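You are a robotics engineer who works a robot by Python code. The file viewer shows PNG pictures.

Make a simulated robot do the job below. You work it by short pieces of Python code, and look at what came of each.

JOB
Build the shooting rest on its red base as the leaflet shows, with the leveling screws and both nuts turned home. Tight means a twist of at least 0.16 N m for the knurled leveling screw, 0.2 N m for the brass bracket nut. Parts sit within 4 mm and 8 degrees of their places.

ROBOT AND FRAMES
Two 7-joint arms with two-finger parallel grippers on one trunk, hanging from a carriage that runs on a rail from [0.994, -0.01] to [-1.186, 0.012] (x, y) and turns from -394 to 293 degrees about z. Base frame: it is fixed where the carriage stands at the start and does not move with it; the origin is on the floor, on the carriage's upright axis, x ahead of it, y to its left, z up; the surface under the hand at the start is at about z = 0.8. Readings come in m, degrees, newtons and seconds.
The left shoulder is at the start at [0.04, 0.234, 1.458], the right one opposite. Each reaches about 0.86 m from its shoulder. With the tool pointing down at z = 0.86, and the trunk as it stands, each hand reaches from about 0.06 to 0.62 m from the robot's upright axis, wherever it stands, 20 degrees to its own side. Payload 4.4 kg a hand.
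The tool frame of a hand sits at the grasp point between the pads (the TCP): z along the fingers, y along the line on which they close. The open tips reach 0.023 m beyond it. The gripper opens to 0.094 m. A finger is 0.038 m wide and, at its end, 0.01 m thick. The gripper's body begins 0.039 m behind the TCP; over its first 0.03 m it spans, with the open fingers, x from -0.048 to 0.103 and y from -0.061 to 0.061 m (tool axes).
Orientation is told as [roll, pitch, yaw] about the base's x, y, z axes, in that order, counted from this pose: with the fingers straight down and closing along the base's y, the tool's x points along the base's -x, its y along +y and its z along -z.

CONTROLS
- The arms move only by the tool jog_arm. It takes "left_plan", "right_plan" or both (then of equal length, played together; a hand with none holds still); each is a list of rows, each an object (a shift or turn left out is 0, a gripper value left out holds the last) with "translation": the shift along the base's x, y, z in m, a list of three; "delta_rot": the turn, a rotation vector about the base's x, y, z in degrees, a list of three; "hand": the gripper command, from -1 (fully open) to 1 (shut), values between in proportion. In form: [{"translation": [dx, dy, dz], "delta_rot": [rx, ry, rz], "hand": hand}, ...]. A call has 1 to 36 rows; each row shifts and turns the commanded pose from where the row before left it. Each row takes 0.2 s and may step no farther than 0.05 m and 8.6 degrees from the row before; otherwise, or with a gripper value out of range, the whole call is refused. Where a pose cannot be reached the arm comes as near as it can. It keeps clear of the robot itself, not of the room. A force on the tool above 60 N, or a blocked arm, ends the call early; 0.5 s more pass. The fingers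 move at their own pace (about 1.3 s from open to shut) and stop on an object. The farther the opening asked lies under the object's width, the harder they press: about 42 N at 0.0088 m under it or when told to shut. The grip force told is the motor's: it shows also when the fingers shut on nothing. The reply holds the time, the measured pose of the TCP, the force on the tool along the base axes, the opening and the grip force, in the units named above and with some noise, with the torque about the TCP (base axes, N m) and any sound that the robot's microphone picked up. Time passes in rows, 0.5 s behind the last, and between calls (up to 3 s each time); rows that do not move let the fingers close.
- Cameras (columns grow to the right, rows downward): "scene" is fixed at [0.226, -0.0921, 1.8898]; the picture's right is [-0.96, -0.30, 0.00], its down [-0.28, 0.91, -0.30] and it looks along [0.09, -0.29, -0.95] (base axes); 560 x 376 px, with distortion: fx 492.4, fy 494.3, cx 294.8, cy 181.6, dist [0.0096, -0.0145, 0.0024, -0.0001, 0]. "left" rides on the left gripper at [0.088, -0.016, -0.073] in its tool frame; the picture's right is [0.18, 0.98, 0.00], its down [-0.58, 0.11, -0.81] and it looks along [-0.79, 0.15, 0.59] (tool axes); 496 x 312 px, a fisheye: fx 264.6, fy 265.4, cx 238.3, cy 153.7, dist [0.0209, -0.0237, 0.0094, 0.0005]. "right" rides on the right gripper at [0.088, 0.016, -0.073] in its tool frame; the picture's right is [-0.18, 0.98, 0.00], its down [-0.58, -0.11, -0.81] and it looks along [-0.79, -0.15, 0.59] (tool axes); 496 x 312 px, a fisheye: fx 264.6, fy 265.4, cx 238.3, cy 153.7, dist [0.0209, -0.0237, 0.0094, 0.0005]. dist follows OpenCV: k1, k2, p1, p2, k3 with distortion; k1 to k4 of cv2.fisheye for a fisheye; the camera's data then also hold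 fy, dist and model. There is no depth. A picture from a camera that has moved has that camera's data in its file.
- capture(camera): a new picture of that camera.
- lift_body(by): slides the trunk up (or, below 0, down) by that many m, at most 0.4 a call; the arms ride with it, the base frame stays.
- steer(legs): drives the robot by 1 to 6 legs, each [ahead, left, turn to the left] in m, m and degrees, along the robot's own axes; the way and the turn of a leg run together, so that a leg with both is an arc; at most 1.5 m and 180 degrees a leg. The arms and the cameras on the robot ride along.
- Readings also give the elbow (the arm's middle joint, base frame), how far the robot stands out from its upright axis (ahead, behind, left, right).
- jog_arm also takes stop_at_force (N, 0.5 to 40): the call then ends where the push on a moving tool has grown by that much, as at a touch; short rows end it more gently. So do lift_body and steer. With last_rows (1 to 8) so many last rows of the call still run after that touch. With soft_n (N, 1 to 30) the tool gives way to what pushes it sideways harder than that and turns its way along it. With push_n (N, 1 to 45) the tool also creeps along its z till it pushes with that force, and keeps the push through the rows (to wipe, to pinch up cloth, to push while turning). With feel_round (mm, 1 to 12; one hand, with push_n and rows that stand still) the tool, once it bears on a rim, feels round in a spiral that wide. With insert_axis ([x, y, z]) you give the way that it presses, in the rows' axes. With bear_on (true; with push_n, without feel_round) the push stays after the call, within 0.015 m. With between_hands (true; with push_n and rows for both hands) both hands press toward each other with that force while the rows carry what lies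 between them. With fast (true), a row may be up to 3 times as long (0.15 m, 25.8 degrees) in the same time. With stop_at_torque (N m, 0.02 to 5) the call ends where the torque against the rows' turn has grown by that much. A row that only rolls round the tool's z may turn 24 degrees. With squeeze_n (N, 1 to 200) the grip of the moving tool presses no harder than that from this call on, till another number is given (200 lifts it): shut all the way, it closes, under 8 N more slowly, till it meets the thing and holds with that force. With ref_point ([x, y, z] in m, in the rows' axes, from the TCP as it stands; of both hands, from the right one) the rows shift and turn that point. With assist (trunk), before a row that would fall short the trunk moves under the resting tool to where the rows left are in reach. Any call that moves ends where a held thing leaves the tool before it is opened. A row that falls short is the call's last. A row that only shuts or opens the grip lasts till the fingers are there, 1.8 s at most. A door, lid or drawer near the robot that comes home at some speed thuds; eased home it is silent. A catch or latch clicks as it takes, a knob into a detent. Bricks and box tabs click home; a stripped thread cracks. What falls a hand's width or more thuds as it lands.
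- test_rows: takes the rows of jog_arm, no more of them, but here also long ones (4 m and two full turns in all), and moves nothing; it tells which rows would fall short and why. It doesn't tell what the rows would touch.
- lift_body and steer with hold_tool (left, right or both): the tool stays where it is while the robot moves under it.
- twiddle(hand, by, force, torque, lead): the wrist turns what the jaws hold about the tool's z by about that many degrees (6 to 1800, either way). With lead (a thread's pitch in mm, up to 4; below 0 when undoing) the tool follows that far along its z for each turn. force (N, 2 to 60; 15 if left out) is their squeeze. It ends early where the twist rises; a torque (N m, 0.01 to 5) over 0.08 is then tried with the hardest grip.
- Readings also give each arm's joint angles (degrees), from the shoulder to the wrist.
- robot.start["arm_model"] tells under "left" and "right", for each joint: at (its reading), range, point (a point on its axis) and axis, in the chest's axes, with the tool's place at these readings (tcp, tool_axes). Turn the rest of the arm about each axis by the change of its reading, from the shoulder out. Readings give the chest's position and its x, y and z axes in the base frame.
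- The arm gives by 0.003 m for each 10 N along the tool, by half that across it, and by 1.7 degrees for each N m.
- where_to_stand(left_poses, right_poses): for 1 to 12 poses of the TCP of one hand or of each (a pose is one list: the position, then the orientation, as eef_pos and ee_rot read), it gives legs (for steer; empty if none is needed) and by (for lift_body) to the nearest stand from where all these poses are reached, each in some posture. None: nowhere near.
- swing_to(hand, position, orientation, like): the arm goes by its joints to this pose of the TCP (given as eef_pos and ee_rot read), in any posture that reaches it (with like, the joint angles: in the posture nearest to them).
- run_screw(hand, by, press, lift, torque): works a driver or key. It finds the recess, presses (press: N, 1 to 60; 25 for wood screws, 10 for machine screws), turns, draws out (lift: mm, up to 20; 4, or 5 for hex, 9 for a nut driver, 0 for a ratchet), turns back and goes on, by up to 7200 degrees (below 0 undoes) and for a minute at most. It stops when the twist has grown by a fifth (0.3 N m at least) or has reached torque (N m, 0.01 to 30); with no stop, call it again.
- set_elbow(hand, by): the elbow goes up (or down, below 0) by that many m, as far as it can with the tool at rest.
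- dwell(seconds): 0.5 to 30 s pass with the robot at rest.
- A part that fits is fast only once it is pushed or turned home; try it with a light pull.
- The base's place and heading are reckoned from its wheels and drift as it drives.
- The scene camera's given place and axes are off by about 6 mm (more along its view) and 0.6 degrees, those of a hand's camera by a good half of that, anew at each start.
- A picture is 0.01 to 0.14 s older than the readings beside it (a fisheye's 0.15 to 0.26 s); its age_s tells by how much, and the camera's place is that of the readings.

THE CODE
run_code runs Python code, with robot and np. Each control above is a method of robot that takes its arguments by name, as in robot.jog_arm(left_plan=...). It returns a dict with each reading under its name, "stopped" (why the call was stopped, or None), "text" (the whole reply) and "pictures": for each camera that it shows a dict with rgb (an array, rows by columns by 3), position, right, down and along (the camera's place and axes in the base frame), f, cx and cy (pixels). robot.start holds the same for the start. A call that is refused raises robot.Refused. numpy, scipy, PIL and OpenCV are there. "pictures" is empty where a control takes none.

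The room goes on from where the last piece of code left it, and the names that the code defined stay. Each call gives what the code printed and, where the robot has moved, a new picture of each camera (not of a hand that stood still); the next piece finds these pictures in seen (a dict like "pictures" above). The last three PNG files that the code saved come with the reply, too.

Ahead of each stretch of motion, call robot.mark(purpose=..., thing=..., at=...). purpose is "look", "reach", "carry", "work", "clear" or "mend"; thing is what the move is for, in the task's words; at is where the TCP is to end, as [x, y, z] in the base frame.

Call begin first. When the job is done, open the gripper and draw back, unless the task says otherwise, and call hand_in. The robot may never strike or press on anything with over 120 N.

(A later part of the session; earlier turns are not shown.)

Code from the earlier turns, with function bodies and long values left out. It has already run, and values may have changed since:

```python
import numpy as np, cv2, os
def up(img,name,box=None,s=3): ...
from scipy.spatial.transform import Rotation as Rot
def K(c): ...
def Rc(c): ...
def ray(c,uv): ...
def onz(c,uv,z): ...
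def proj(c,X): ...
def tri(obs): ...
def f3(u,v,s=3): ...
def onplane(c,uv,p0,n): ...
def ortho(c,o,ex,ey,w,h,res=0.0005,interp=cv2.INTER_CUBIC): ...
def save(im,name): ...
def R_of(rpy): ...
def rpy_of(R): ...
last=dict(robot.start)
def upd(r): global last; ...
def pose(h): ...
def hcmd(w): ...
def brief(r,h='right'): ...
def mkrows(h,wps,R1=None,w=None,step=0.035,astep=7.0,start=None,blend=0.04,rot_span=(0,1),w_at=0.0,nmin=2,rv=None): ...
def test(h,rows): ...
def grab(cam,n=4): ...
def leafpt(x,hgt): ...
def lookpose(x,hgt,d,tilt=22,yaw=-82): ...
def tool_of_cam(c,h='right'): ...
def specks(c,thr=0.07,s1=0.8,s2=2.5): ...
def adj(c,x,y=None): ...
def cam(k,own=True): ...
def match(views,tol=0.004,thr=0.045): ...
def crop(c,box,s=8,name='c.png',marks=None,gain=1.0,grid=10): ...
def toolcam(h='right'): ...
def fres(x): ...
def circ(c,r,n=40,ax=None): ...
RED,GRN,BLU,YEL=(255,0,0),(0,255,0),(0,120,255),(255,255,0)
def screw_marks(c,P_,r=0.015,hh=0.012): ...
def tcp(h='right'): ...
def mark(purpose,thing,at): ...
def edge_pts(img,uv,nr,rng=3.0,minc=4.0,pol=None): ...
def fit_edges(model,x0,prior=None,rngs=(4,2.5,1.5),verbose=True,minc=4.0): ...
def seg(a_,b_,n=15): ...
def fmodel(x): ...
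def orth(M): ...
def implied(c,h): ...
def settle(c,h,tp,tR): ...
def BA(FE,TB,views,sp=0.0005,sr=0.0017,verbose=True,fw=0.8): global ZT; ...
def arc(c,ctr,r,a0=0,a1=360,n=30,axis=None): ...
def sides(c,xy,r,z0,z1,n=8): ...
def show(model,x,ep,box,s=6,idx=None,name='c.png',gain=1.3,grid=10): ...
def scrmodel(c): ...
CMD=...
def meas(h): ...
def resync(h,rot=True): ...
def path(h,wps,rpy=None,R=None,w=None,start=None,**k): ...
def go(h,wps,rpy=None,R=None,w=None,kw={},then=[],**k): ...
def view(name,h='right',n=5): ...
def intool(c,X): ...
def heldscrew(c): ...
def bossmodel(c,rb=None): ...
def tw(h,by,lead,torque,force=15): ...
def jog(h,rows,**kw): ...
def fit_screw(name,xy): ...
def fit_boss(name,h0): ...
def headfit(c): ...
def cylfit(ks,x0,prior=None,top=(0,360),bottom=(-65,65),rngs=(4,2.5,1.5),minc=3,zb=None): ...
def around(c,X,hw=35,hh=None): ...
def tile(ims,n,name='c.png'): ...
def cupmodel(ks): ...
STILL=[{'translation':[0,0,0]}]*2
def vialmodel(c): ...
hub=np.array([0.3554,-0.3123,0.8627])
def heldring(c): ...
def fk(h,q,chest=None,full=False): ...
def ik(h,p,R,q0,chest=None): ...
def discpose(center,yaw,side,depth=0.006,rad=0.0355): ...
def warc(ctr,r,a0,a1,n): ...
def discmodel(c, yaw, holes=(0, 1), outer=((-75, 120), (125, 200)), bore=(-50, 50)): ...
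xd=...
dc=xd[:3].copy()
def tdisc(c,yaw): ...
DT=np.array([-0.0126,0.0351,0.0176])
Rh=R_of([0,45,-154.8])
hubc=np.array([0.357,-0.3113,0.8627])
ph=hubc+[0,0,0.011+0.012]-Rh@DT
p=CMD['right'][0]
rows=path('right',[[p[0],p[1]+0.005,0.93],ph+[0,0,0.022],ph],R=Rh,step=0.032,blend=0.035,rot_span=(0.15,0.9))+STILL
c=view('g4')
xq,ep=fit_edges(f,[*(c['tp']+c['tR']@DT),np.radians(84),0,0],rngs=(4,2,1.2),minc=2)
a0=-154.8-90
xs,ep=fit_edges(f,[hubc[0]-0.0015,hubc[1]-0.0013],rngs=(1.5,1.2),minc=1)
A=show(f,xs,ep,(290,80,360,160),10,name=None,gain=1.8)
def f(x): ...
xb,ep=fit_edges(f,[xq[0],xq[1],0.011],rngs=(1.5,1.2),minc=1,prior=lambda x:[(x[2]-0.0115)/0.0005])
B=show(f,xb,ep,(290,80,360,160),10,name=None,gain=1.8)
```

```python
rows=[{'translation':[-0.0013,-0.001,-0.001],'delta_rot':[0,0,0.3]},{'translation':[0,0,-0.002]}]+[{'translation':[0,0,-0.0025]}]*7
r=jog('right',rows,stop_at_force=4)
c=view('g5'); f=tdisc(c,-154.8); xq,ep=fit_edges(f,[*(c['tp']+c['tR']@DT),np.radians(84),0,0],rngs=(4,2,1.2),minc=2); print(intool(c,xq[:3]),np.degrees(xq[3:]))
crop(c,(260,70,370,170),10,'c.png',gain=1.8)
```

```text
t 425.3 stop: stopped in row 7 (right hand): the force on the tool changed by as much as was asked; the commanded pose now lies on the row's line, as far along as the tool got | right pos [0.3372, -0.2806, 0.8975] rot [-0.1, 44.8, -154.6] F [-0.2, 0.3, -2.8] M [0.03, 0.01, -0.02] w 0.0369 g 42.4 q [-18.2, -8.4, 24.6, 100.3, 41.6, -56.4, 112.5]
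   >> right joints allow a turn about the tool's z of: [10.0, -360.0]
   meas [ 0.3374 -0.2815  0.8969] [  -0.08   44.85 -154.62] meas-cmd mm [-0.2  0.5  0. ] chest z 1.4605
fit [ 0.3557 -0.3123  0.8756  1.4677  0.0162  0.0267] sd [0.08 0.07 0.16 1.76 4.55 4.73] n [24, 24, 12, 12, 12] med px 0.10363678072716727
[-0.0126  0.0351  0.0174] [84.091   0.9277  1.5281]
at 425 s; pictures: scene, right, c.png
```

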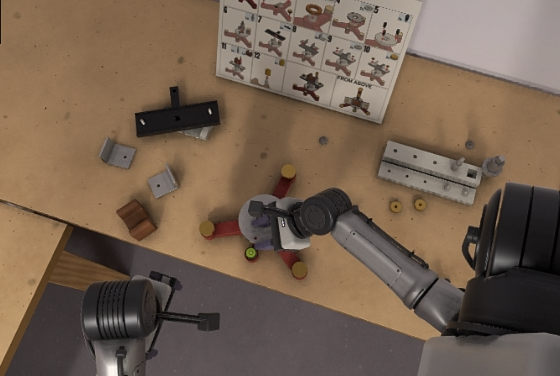

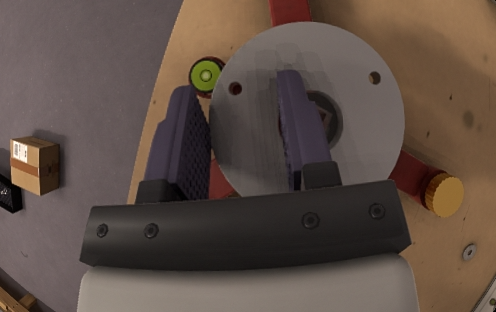

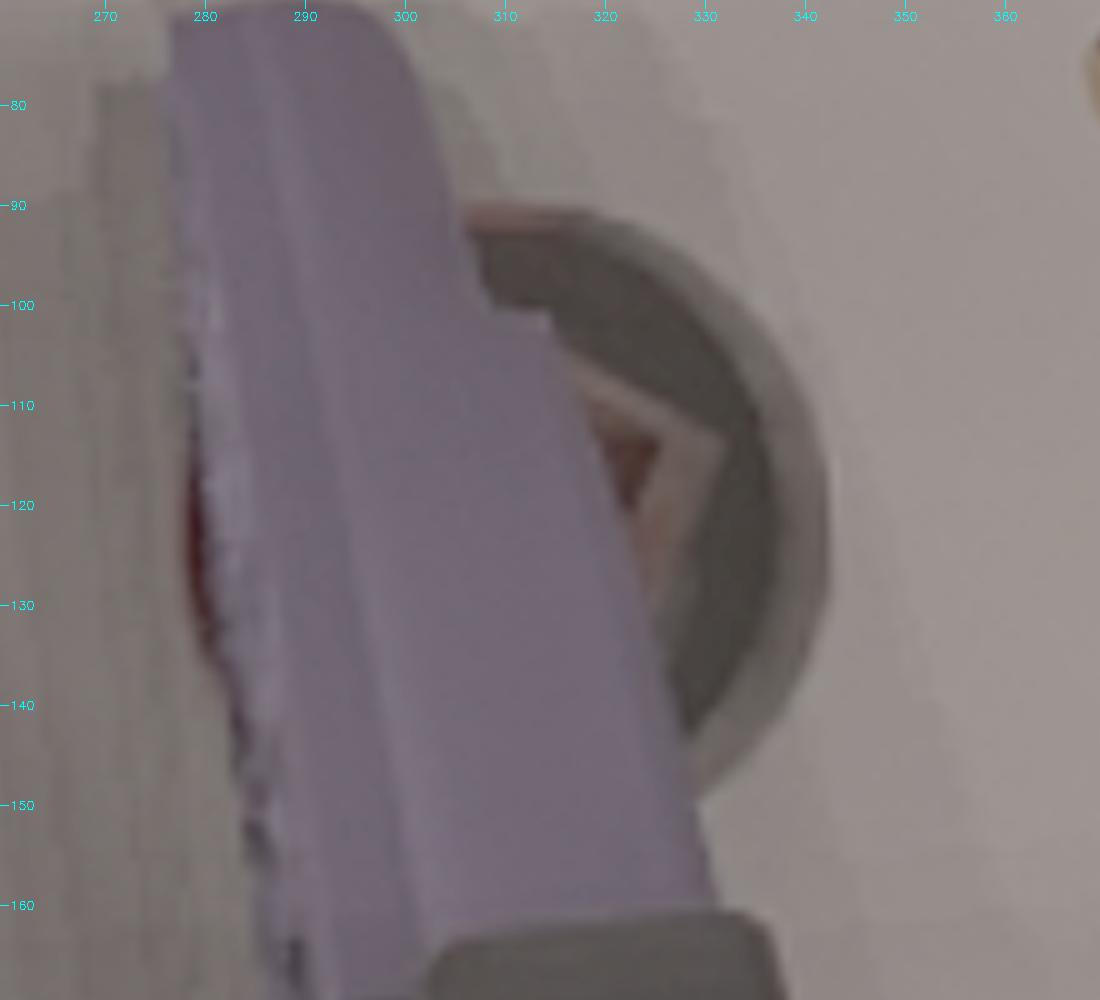

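```python
zb=xq[2]-0.0114
def f(x):
    a_=np.radians(-6.2); e1=np.array([np.cos(a_),np.sin(a_),0]); e2=np.array([-np.sin(a_),np.cos(a_),0]); o_=np.array([x[0],x[1],zb]); hs=0.0094
    k=o_+hs*e1-hs*e2
    return [(c['rgb'],c,*seg(k+0.001*e2,k+0.009*e2,10)),(c['rgb'],c,*seg(k-0.001*e1,k-0.009*e1,10))]
k0=onz(c,np.array((332,113.3)),zb)[:2]-0.0133*np.array([np.cos(np.radians(-51.2)),np.sin(np.radians(-51.2))])
xs,ep=fit_edges(f,k0,rngs=(1.5,1.2),minc=0.5); A=show(f,xs,ep,(270,80,360,160),9,name=None,gain=1.8)
def f(x): return [(c['rgb'],c,*warc([x[0],x[1],zb],0.0168,a0-215,a0-105,24),None)]
xb,ep=fit_edges(f,[xq[0],xq[1]],rngs=(1.5,1.2),minc=1); B=show(f,xb,ep,(270,80,360,160),9,name=None,gain=1.8); tile([A,B],2)
print('spigot-bore',xs-xb,'spigot-top',xs-xq[:2])
```

```text
fit [ 0.3565 -0.3134] sd [0.07 0.07] n [10, 10] med px 0.10003108970453545
fit [ 0.3557 -0.3121] sd [0.09 0.08] n [24] med px 0.14910101107014953
spigot-bore [ 0.0007 -0.0013] spigot-top [ 0.0008 -0.0011]
at 425 s; pictures: c.png
```

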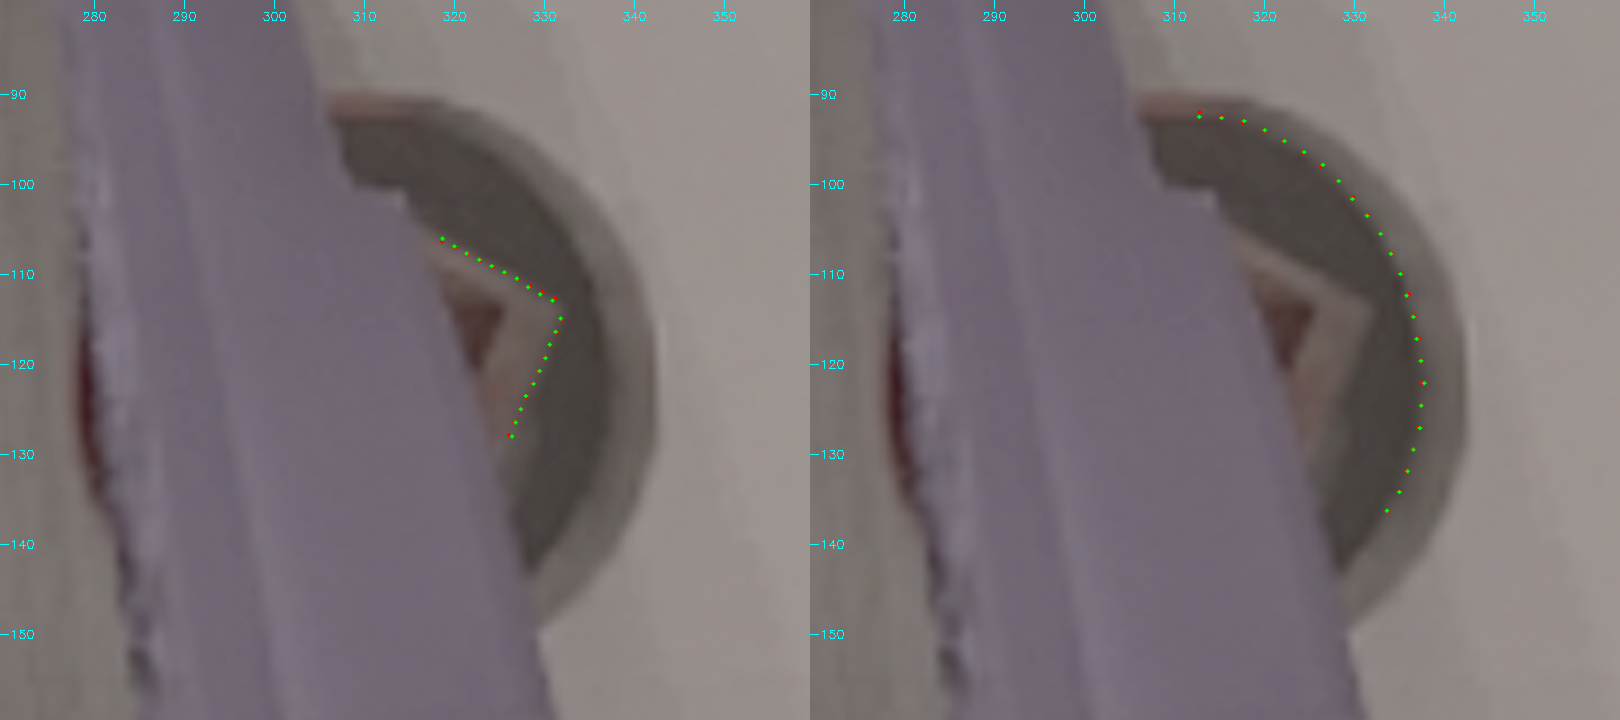

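```python
rows=[{'translation':[0.0007,-0.0012,0.0]},{'translation':[0,0,-0.001]}]+[{'translation':[0,0,-0.0015]}]*7
r=jog('right',rows,stop_at_force=4)
c=view('g6'); f=tdisc(c,-154.8); xq,ep=fit_edges(f,[*(c['tp']+c['tR']@DT),np.radians(84),0,0],rngs=(4,2,1.2),minc=2); print(intool(c,xq[:3]),np.degrees(xq[3:]))
crop(c,(260,70,370,170),10,'c.png',gain=1.8)
```

```text
t 426.3 stop: stopped in row 2 (right hand): the force on the tool changed by as much as was asked; the commanded pose now lies on the row's line, as far along as the tool got | right pos [0.3375, -0.2811, 0.8976] rot [-0.1, 44.8, -154.7] F [0.7, -0.4, -2.2] M [0.05, 0.02, 0.0] w 0.0369 g 41.5 q [-18.2, -8.3, 24.6, 100.3, 41.7, -56.4, 112.5]
   >> right joints allow a turn about the tool's z of: [10.0, -360.0]
   meas [ 0.3377 -0.282   0.897 ] [  -0.09   44.86 -154.68] meas-cmd mm [-0.6  1.2  0. ] chest z 1.4606
fit [ 0.3564 -0.3135  0.8757  1.4674  0.0167  0.0257] sd [0.07 0.07 0.16 1.7  4.45 4.67] n [24, 24, 12, 12, 12] med px 0.10449907178890466
[-0.0126  0.0351  0.0174] [84.077   0.9579  1.4721]
at 426 s; pictures: scene, c.png
```

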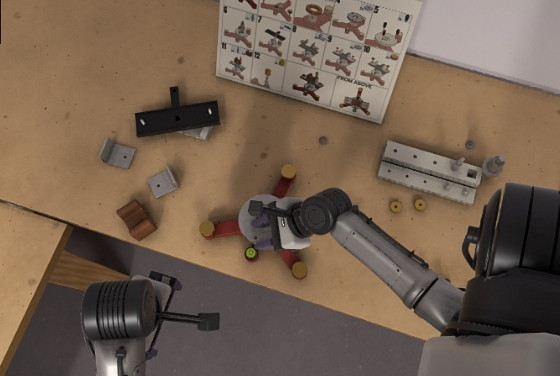

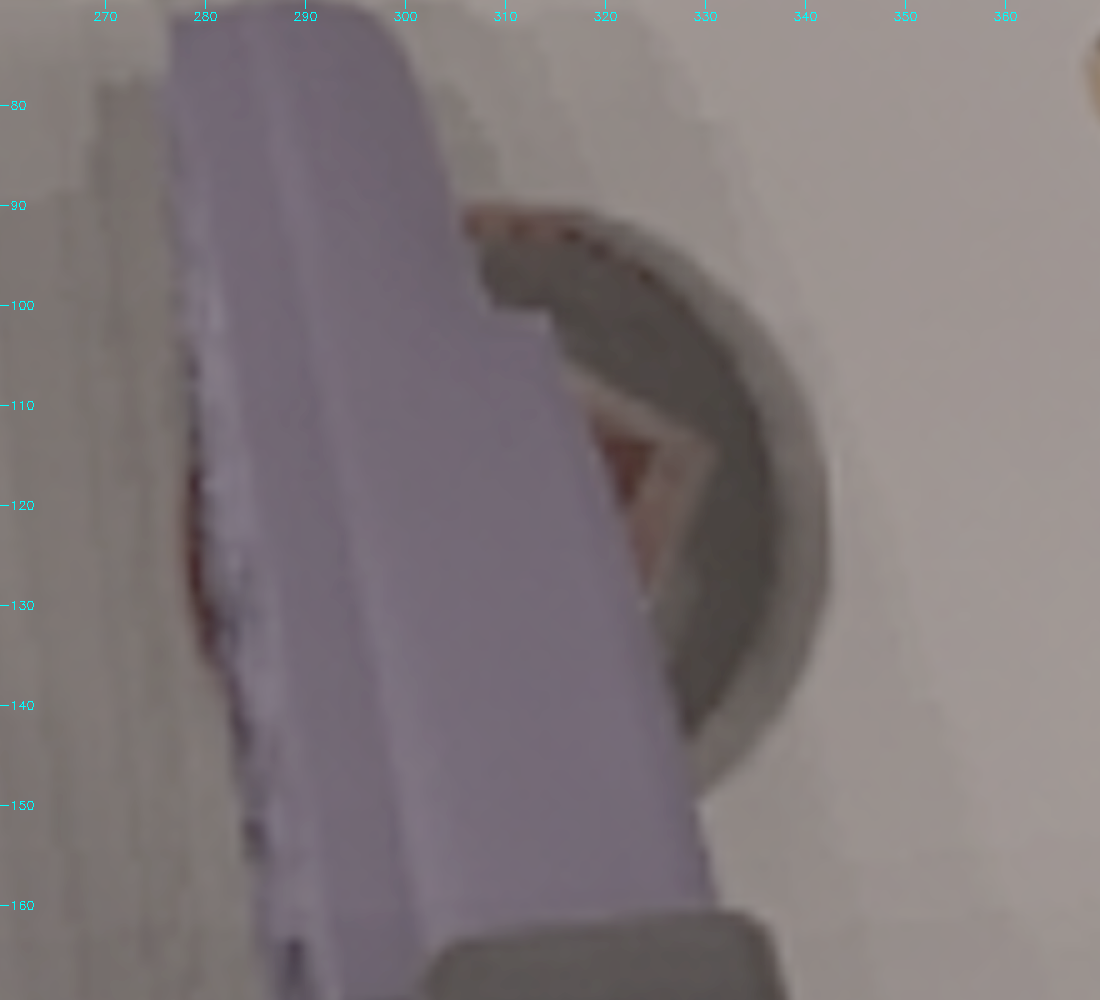

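```python
for k in ('g4','g5','g6'):
    c=cam(k)
    def f(x): return [(c['rgb'],c,*arc(c,[x[0],x[1],x[2]],0.0159,0,360,30)),(c['rgb'],c,*arc(c,[x[0],x[1],x[2]-0.012],0.0159,-60,60,10))]
    s0=onz(c,np.array((447,196.5) if k!='g4' else (443,193.5)),0.8484 if k!='g4' else 0.851)
    xa,ep=fit_edges(f,s0,rngs=(3,2,1.2),minc=2,verbose=False); A=show(f,xa,ep,(410,160,480,230),8,name=None)
    def f2(x): return [(c['rgb'],c,*arc(c,[x[0],x[1],x[2]],0.0100,0,360,30))]
    v0=onz(c,np.array((205.5,75.5) if k!='g4' else (207,81)),0.8405 if k!='g4' else 0.843)
    xv,ep=fit_edges(f2,v0,rngs=(3,2,1.2),minc=2,verbose=False); B=show(f2,xv,ep,(170,40,240,110),8,name=None)
    ua,uv_=proj(c,xa),proj(c,xv)
    out=[]
    for dz in (-0.004,-0.002,0,0.002,0.004):
        pa,pv=onz(c,ua,0.8484+dz),onz(c,uv_,0.8405+dz); out.append(round(np.linalg.norm((pa-pv)[:2]),4))
    print(k,'screw',xa,'vial',xv,'dist for dz',out,'tp',c['tp'])
tile([A,B],2)
```

```text
g4 screw [ 0.3411 -0.4384  0.8498] vial [ 0.3629 -0.2415  0.8449] dist for dz [np.float64(0.2051), np.float64(0.2028), np.float64(0.2005), np.float64(0.1983), np.float64(0.196)] tp [ 0.3389 -0.281   0.9071]
g5 screw [ 0.3427 -0.4393  0.8473] vial [ 0.364  -0.2423  0.8425] dist for dz [np.float64(0.2025), np.float64(0.2001), np.float64(0.1977), np.float64(0.1953), np.float64(0.193)] tp [ 0.3376 -0.282   0.8969]
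g6 screw [ 0.3427 -0.4403  0.8473] vial [ 0.3642 -0.2433  0.8427] dist for dz [np.float64(0.2025), np.float64(0.2002), np.float64(0.1978), np.float64(0.1954), np.float64(0.193)] tp [ 0.3383 -0.2832  0.897 ]
at 426 s; pictures: c.png
```

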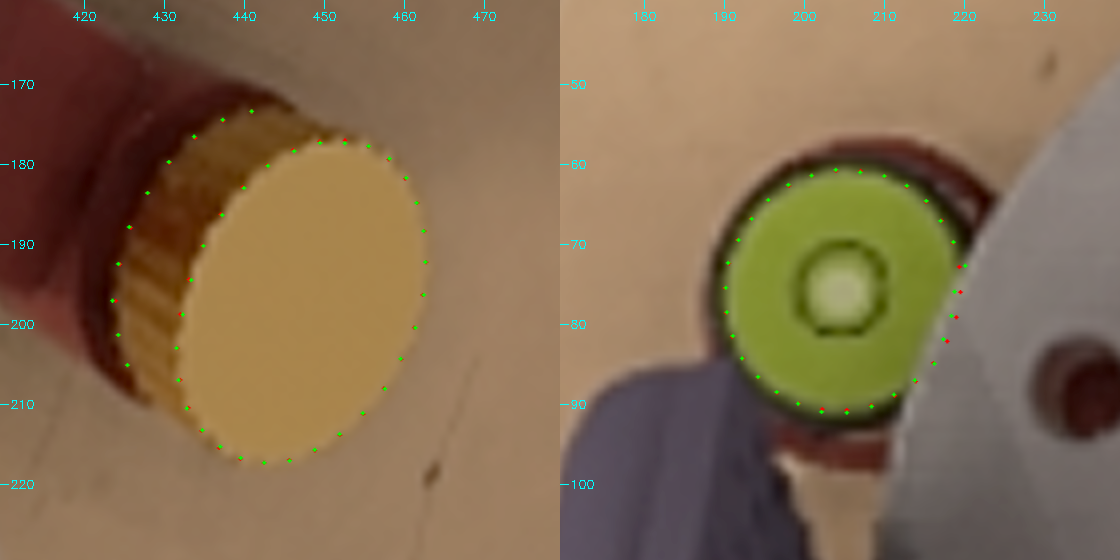

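```python
mark('mend','grey disc',CMD['right'][0]-[0,0,0.003])
r=jog('right',[{'translation':[0.0,0,0.002]},{'translation':[0.0003,-0.0009,0.0]}]+STILL+STILL[:1])
c=view('g7')
def bore_off(c,zsp):
    f=tdisc(c,-154.8); xq,ep=fit_edges(f,[*(c['tp']+c['tR']@DT),np.radians(84),0,0],rngs=(4,2,1.2),minc=2,verbose=False)
    def f2(x): return [(c['rgb'],c,*arc(c,[x[0],x[1],x[2]],0.0100,0,360,30))]
    xv,ep=fit_edges(f2,onz(c,np.array((205,76.5)),0.8427),rngs=(3,2,1.2),minc=2,verbose=False); uv_=proj(c,xv)
    print('disc',xq[:3],'vial',onz(c,uv_,0.8405+zsp),'vial-disc',(onz(c,uv_,0.8405+zsp)-xq[:3])[:2])
bore_off(cam('g4'),0.0027); bore_off(cam('g5'),0); bore_off(cam('g6'),0); bore_off(c,CMD['right'][0][2]-c['meas'][0][2])
tile([crop(cam(k),(270,80,350,160),8,None,gain=1.8) for k in ('g4','g5','g6','g7')],2)
```

```text
t 427.3 stop: None | right pos [0.3371, -0.2839, 0.8986] rot [-0.1, 44.8, -154.6] F [-0.5, -0.4, -2.9] M [0.09, 0.03, -0.02] w 0.0369 g 41.7 q [-18.2, -8.1, 24.7, 100.6, 41.8, -56.7, 112.7]
   >> right joints allow a turn about the tool's z of: [10.0, -360.0]
   meas [ 0.3377 -0.2848  0.8982] [  -0.01   44.85 -154.58] meas-cmd mm [-0.9 -0.7 -0.8] chest z 1.4606
disc [ 0.3567 -0.3114  0.8856] vial [ 0.3634 -0.239   0.8432] vial-disc [0.0068 0.0724]
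disc [ 0.3557 -0.3123  0.8756] vial [ 0.3641 -0.2418  0.8405] vial-disc [0.0084 0.0705]
disc [ 0.3564 -0.3135  0.8757] vial [ 0.3643 -0.2427  0.8405] vial-disc [0.0079 0.0708]
disc [ 0.3567 -0.3144  0.8777] vial [ 0.3647 -0.2418  0.8413] vial-disc [0.008  0.0727]
at 427 s; pictures: scene, c.png
```

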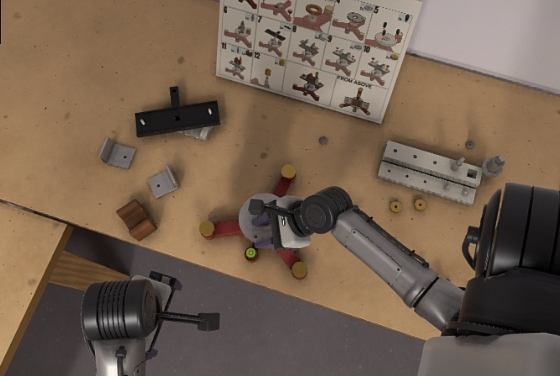

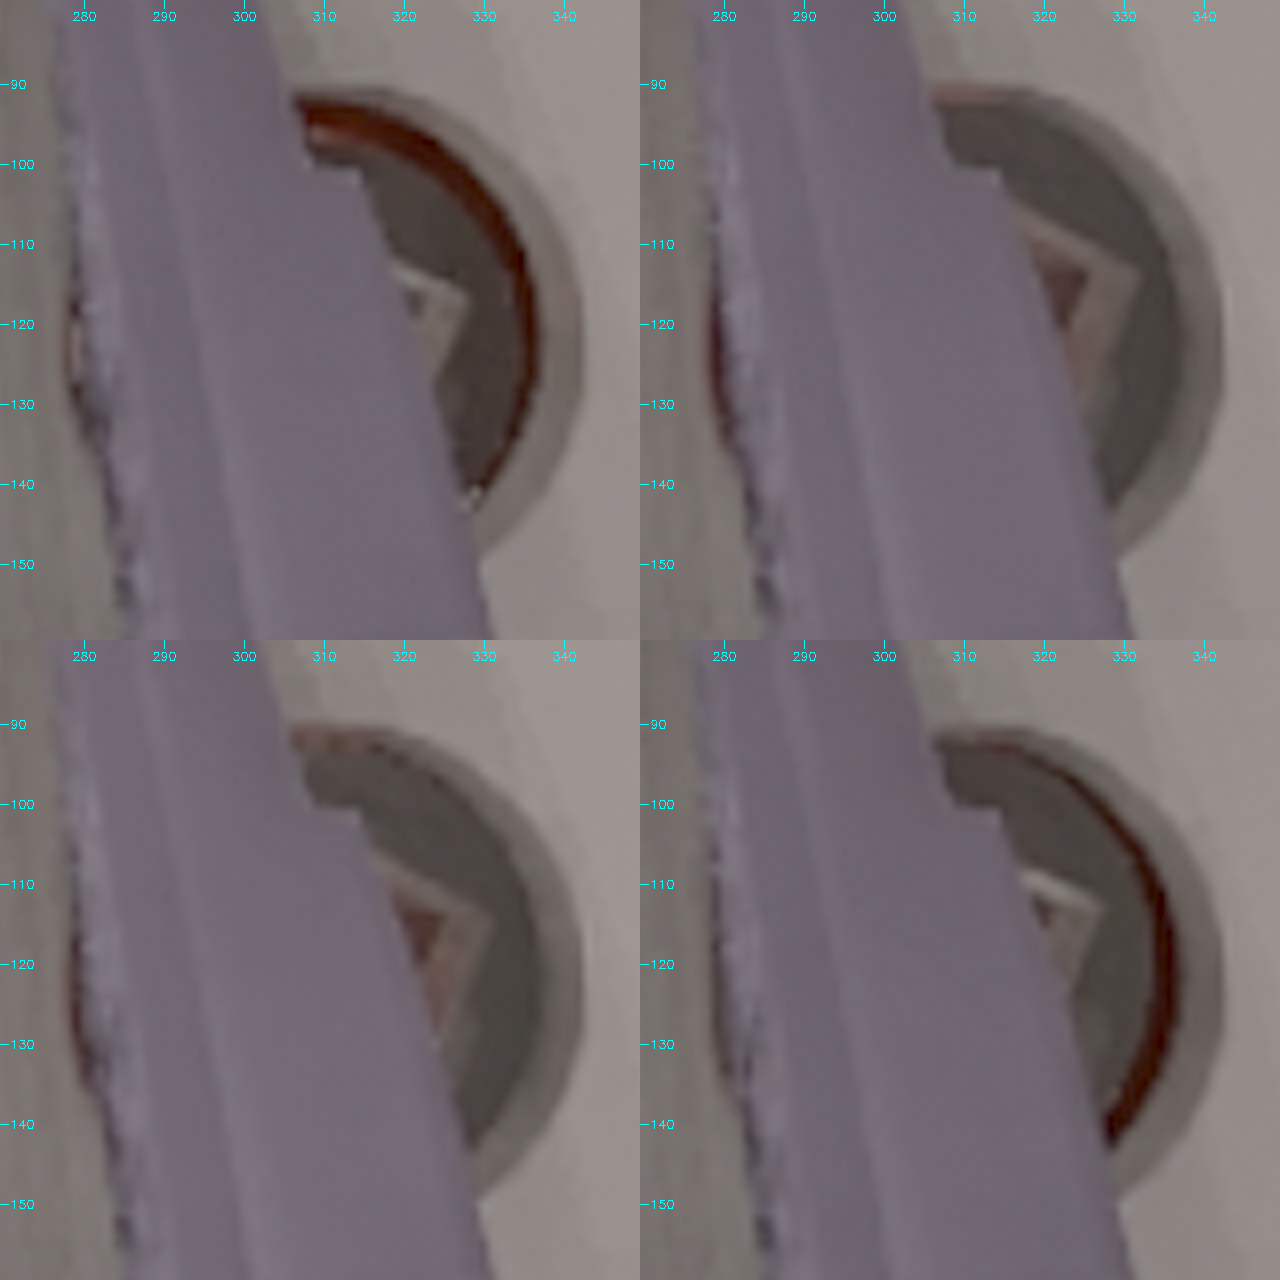

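```python
zb=0.8777-0.0114; zs=zb-0.0017
def f(x): return [(c['rgb'],c,*warc([x[0],x[1],zs],0.0165,a0-215,a0-150,20),None)]
xs,ep=fit_edges(f,[0.3563,-0.3130],rngs=(1.3,1.0),minc=1); A=show(f,xs,ep,(270,80,360,160),9,name=None,gain=1.8)
def f(x): return [(c['rgb'],c,*warc([x[0],x[1],zb],0.0168,a0-215,a0-120,24),None)]
xb,ep=fit_edges(f,[0.3567,-0.3144],rngs=(1.2,1.0),minc=1); B=show(f,xb,ep,(270,80,360,160),9,name=None,gain=1.8); tile([A,B],2)
print('spigot-bore',xs-xb)
print('by corner',onz(c,np.array((327.6,113.2)),zs)[:2]-0.0133*np.array([np.cos(np.radians(-51.2)),np.sin(np.radians(-51.2))])-xb)
```

```text
fit [ 0.357  -0.3125] sd [0.14 0.07] n [20] med px 0.07527477098404116
fit [ 0.3567 -0.3142] sd [0.08 0.06] n [24] med px 0.05018464922595677
spigot-bore [0.0003 0.0017]
by corner [-0.      0.0011]
at 427 s; pictures: c.png
```

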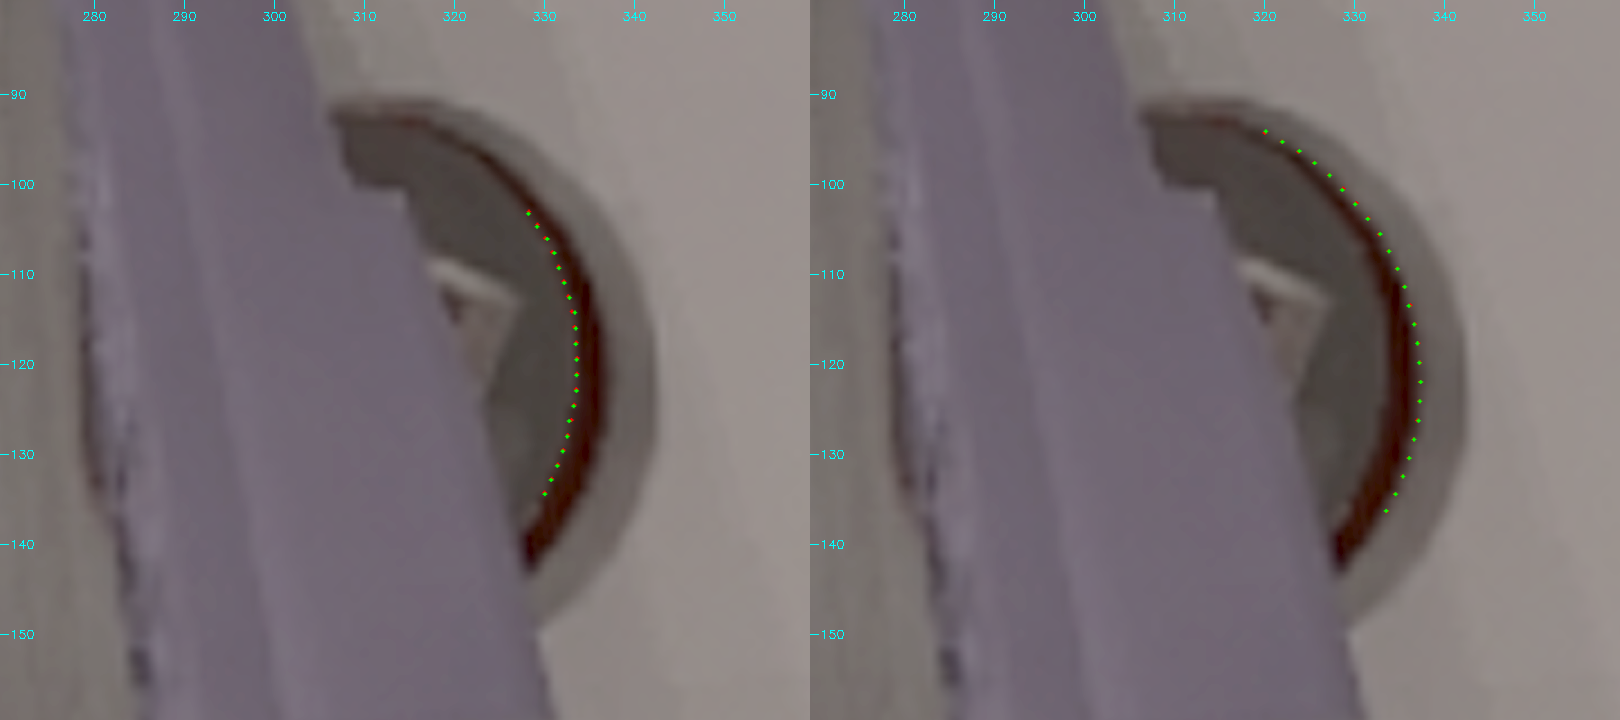

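```python
r=jog('right',[{'translation':[0.0002,0.0015,0.0]},{'translation':[0,0,0]},{'translation':[0,0,-0.0015]},{'translation':[0,0,-0.0015]},{'translation':[0,0,-0.0015]}]+STILL+STILL[:1])
print(r['right_mean force'])
c=view('g8'); bore_off(c,CMD['right'][0][2]-c['meas'][0][2])
tile([crop(cam(k),(270,80,350,160),8,None,gain=1.8) for k in ('g6','g8')],2)
```

```text
t 429.0 stop: None | right pos [0.3381, -0.2838, 0.8968] rot [0.4, 44.8, -154.5] F [-1.9, 1.1, 5.3] M [-0.01, 0.06, -0.07] w 0.0369 g 41.8 q [-18.0, -8.2, 24.7, 100.1, 41.7, -56.2, 112.4]
   >> right joints allow a turn about the tool's z of: [10.0, -360.0]
   meas [ 0.339  -0.284   0.8964] [   0.42   44.88 -154.43] meas-cmd mm [ 0.3 -1.4  1.9] chest z 1.4606
[-1.5, 1.08, 5.5]
disc [ 0.3569 -0.3131  0.8734] vial [ 0.3638 -0.2413  0.8386] vial-disc [0.0069 0.0718]
at 429 s; pictures: scene, c.png
```

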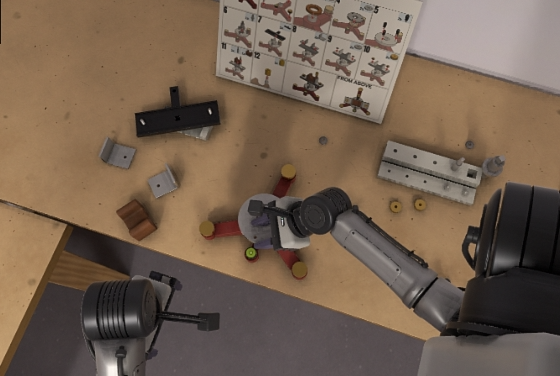

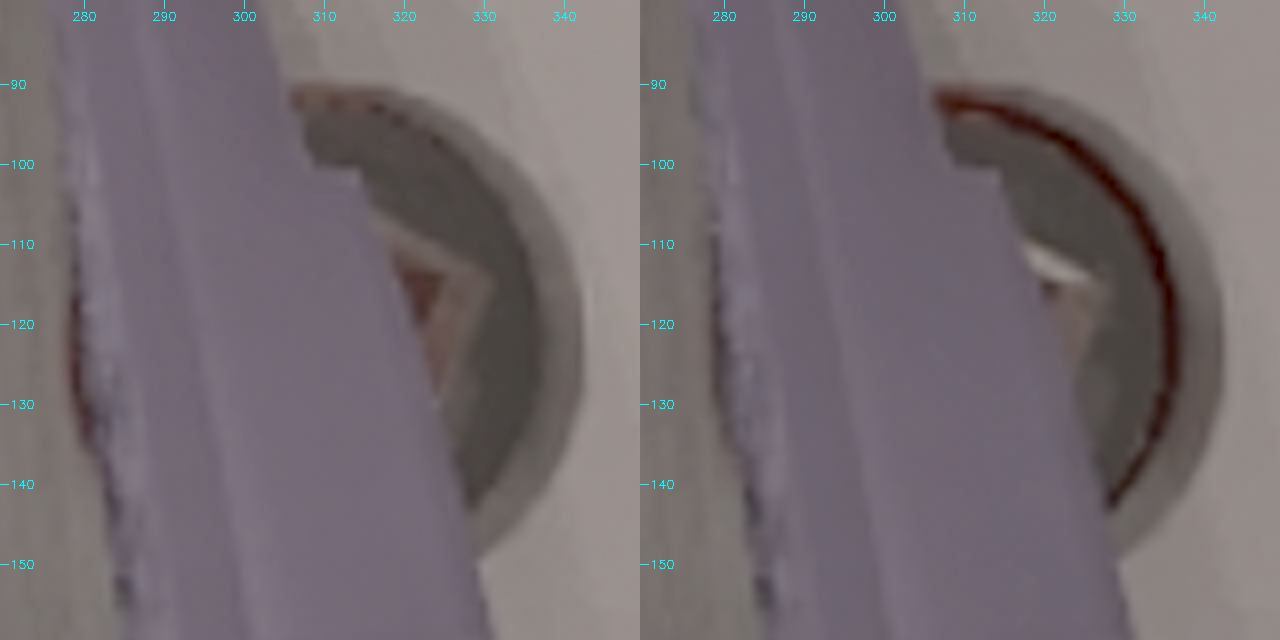

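```python
r=jog('right',[{'translation':[-0.00022,0.00026,0.0]}]*4+STILL+STILL[:1])
print(r['right_mean force'])
c=view('g9'); bore_off(c,CMD['right'][0][2]-c['meas'][0][2])
tile([crop(cam(k),(270,80,350,160),8,None,gain=1.8) for k in ('g8','g9')],2)
```

```text
t 430.5 stop: None | right pos [0.3377, -0.2835, 0.8968] rot [0.5, 45.0, -154.3] F [0.7, -1.0, 3.0] M [-0.04, 0.0, 0.01] w 0.0369 g 41.7 q [-18.2, -8.3, 24.6, 100.2, 41.8, -56.1, 112.2]
   >> right joints allow a turn about the tool's z of: [10.0, -360.0]
   meas [ 0.3387 -0.2838  0.8964] [   0.52   45.02 -154.27] meas-cmd mm [ 0.8 -2.2  1.9] chest z 1.4606
[0.91, -0.21, 3.29]
disc [ 0.3561 -0.312   0.8735] vial [ 0.3633 -0.2404  0.8386] vial-disc [0.0073 0.0716]
at 431 s; pictures: scene, c.png
```

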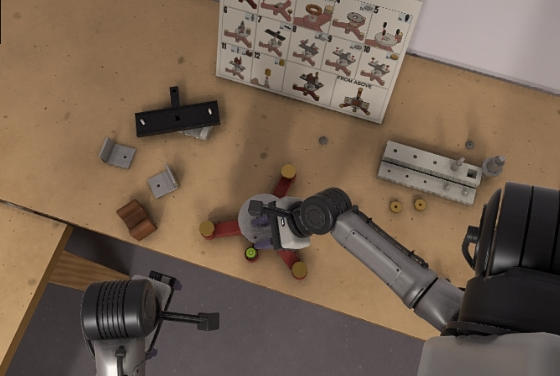

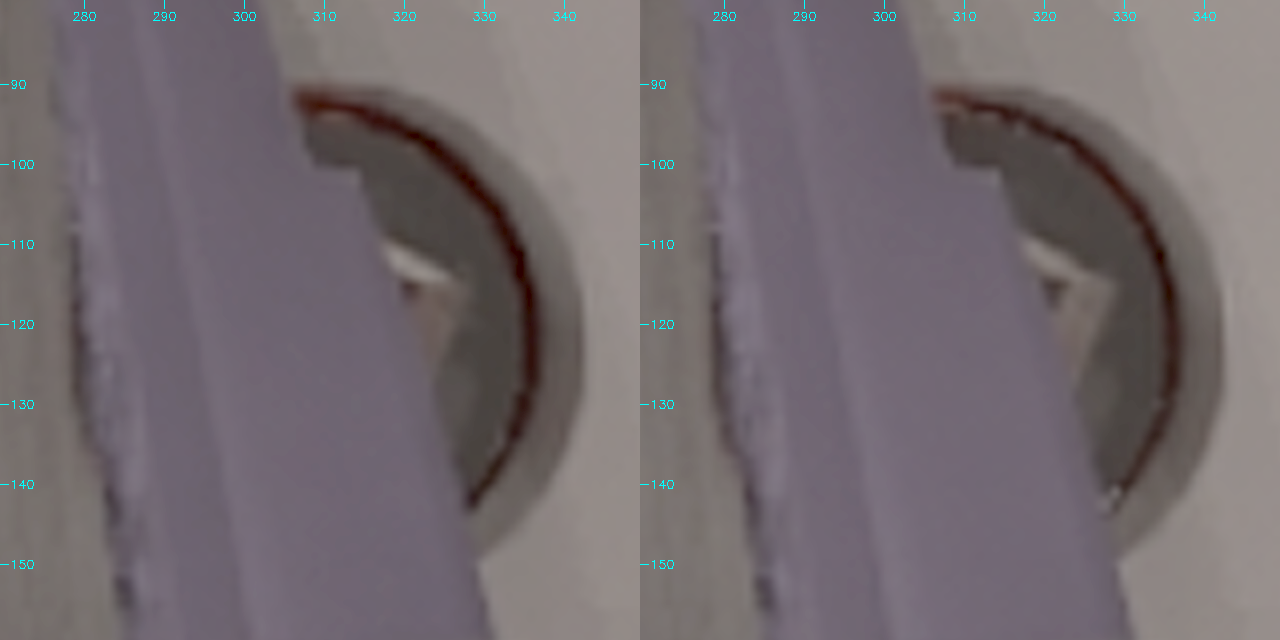

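```python
r=jog('right',[{'translation':[-0.00014,0.00023,0.0]}]*4+STILL+STILL[:1])
print(r['right_mean force'])
c=view('g10'); bore_off(c,CMD['right'][0][2]-c['meas'][0][2])
tile([crop(cam(k),(270,80,350,160),8,None,gain=1.8) for k in ('g9','g10')],2)
```

```text
t 432.0 stop: None | right pos [0.339, -0.2821, 0.8946] rot [0.3, 44.8, -154.5] F [0.3, -2.2, -2.0] M [-0.04, 0.01, -0.04] w 0.0369 g 41.6 q [-18.1, -8.4, 24.6, 100.0, 41.6, -56.0, 112.2]
   >> right joints allow a turn about the tool's z of: [10.0, -360.0]
   meas [ 0.3388 -0.2827  0.8943] [   0.28   44.8  -154.5 ] meas-cmd mm [ 1.5 -2.  -0.2] chest z 1.4606
[1.54, -2.05, -1.94]
disc [ 0.3554 -0.3111  0.8733] vial [ 0.3631 -0.2404  0.8407] vial-disc [0.0077 0.0707]
at 432 s; pictures: scene, c.png
```

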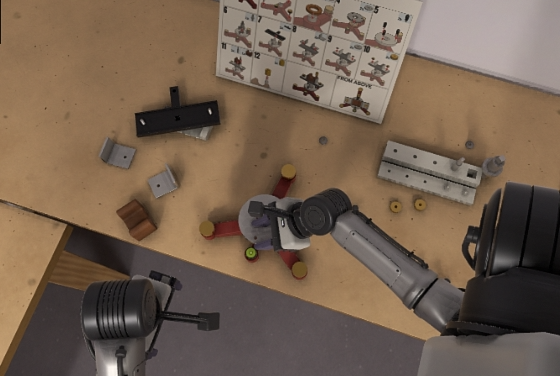

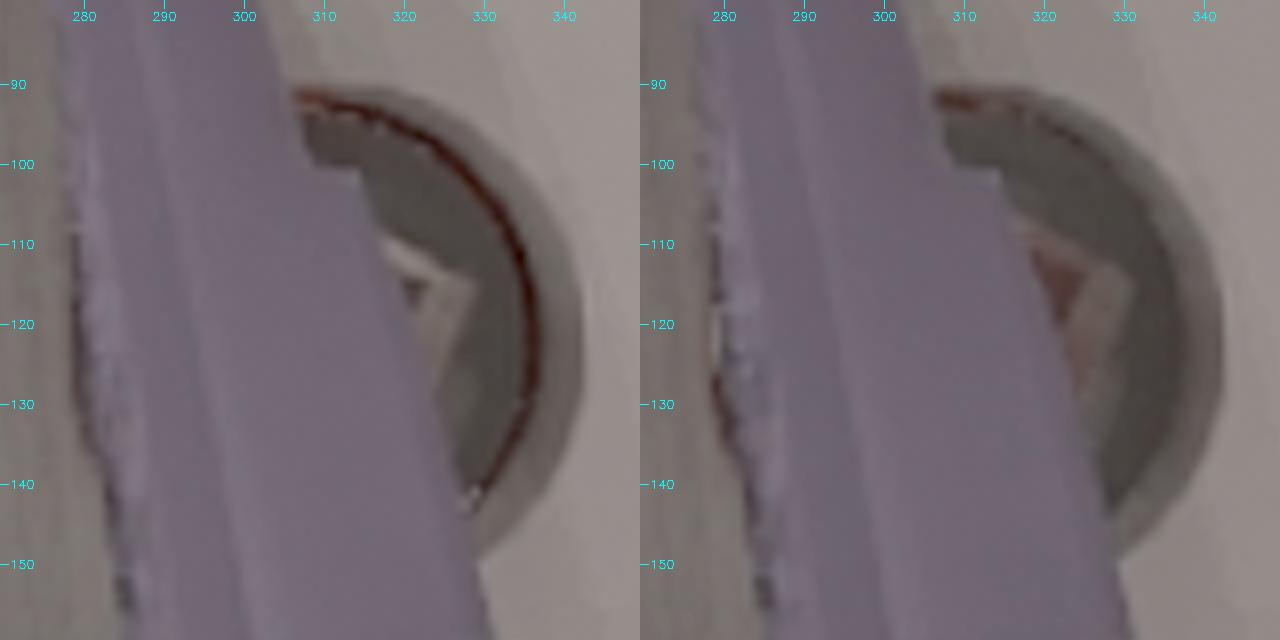

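```python
mark('carry','grey disc',CMD['right'][0]-[0,0,0.002])
r=jog('right',[{'translation':[0.0003,-0.0004,-0.001]},{'translation':[0,0,-0.001]},{'translation':[0,0,-0.001]}]+STILL)
print(r['right_mean force'])
```

```text
t 433.1 stop: None | right pos [0.3389, -0.2818, 0.8921] rot [0.3, 44.8, -154.5] F [0.7, -2.5, -1.8] M [-0.04, -0.01, 0.0] w 0.0369 g 42.3 q [-18.1, -8.4, 24.6, 99.4, 41.8, -55.6, 111.8]
   >> right joints allow a turn about the tool's z of: [10.0, -360.0]
   meas [ 0.3383 -0.2826  0.8921] [   0.37   44.87 -154.43] meas-cmd mm [ 0.7 -1.6  0.6] chest z 1.4606
[0.88, -2.12, -0.65]
at 433 s; pictures: scene
```

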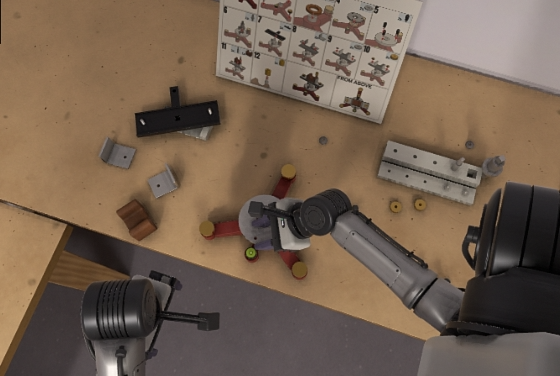

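```python
mark('clear','grey disc',CMD['right'][0]+[0,0,0.035])
r=jog('right',[{'translation':[0,-0.0005,0.0008],'hand':hcmd(0.048)},{'translation':[0,0,0]},{'translation':[0,0,0]},{'translation':[0,0,0]},{'translation':[0,0,0.006]},{'translation':[0,0,0.014]},{'translation':[0,0,0.012]}]+STILL[:1])
c=view('g11')
f=discmodel(c,-154.8,outer=((-50,120),(125,215)),bore=None)
xd,ep=fit_edges(f,[0.3558,-0.3112,0.8645,0.0542,0.0168,np.radians(84),0.0434,0.0034],prior=lambda x:[(x[3]-0.0542)/0.0001,(x[4]-0.0168)/0.0001],rngs=(5,3,2,1.2),minc=2); print(np.degrees(xd[5])); show(f,xd,ep,(210,30,400,205),6)
```

```text
t 435.3 stop: None | right pos [0.3363, -0.2827, 0.923] rot [-0.4, 44.9, -154.9] F [0.5, 0.4, 0.6] M [-0.02, -0.01, 0.0] w 0.0481 g 0.1 q [-18.9, -8.9, 24.8, 105.8, 39.9, -60.2, 115.8]
   >> right joints allow a turn about the tool's z of: [10.0, -360.0]
   meas [ 0.3374 -0.2834  0.9231] [  -0.34   44.93 -154.93] meas-cmd mm [-0.3 -1.8 -1.2] chest z 1.4606
fit [ 0.356  -0.3111  0.8715  0.0542  0.0168  1.4601  0.0434  0.0034] sd [0.05 0.06 0.34 0.1  0.1  1.7  0.11 0.05] n [24, 24, 12, 12] med px 0.09886435280187077
83.65503632227266
at 435 s; pictures: scene, right, c.png
```

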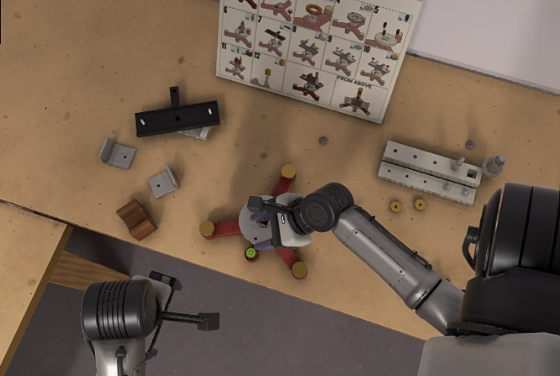

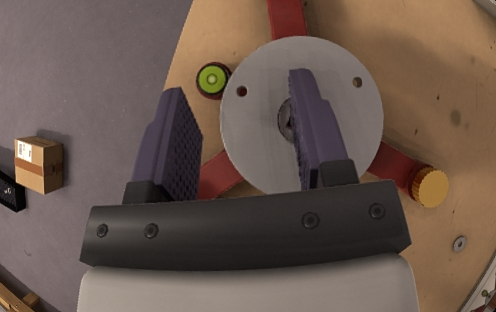

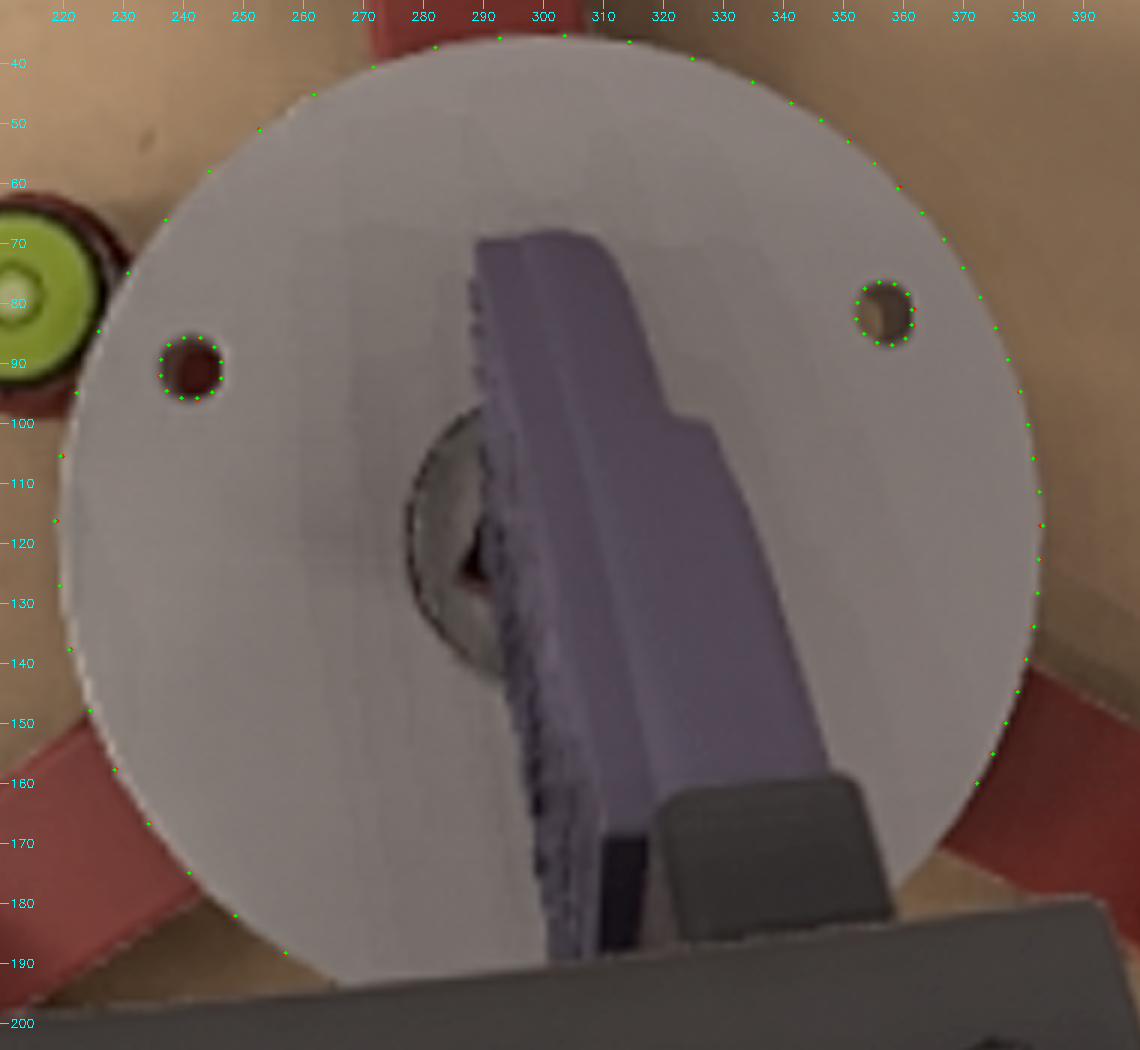

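```python
r=upd(robot.dwell(seconds=0.5)); c=view('g12'); print(c['meas'][0],c['tp'])
f=discmodel(c,-154.8,outer=((-50,120),(125,215)),bore=None)
xd,ep=fit_edges(f,xd,prior=lambda x:[(x[3]-0.0542)/0.0001,(x[4]-0.0168)/0.0001],rngs=(3,2,1.2),minc=2); print(np.degrees(xd[5]))
def f2(x): return [(c['rgb'],c,*arc(c,[x[0],x[1],x[2]],0.0100,0,360,30))]
xv,ep=fit_edges(f2,onz(c,np.array((211.5,78.5)),0.843),rngs=(3,2,1.2),minc=2)
def f3_(x): return [(c['rgb'],c,*arc(c,[x[0],x[1],x[2]],0.0159,0,360,30)),(c['rgb'],c,*arc(c,[x[0],x[1],x[2]-0.012],0.0159,-60,60,10))]
xa,ep=fit_edges(f3_,onz(c,np.array((432,188)),0.849),rngs=(4,2,1.2),minc=2)
ua,uv_=proj(c,xa),proj(c,xv)
print([round(np.linalg.norm((onz(c,ua,0.8484+dz)-onz(c,uv_,0.8405+dz))[:2]),4) for dz in (0,0.002,0.004)])
crop(c,(260,80,340,160),10,'c.png',gain=1.5)
```

```text
[ 0.3367 -0.2835  0.9238] [ 0.3376 -0.2816  0.9243]
fit [ 0.3561 -0.3111  0.8661  0.0542  0.0168  1.46    0.0434  0.0034] sd [0.05 0.06 0.35 0.1  0.1  1.72 0.11 0.05] n [24, 24, 12, 12] med px 0.09861820729433927
83.65081329179361
fit [ 0.3638 -0.2414  0.8444] sd [0.08 0.25 0.98] n [30] med px 0.1020534595916945
fit [ 0.3425 -0.4379  0.8473] sd [0.09 0.5  0.67] n [30, 10] med px 0.10127345975934761
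[np.float64(0.1978), np.float64(0.1957), np.float64(0.1937)]
at 436 s; pictures: scene, c.png
```

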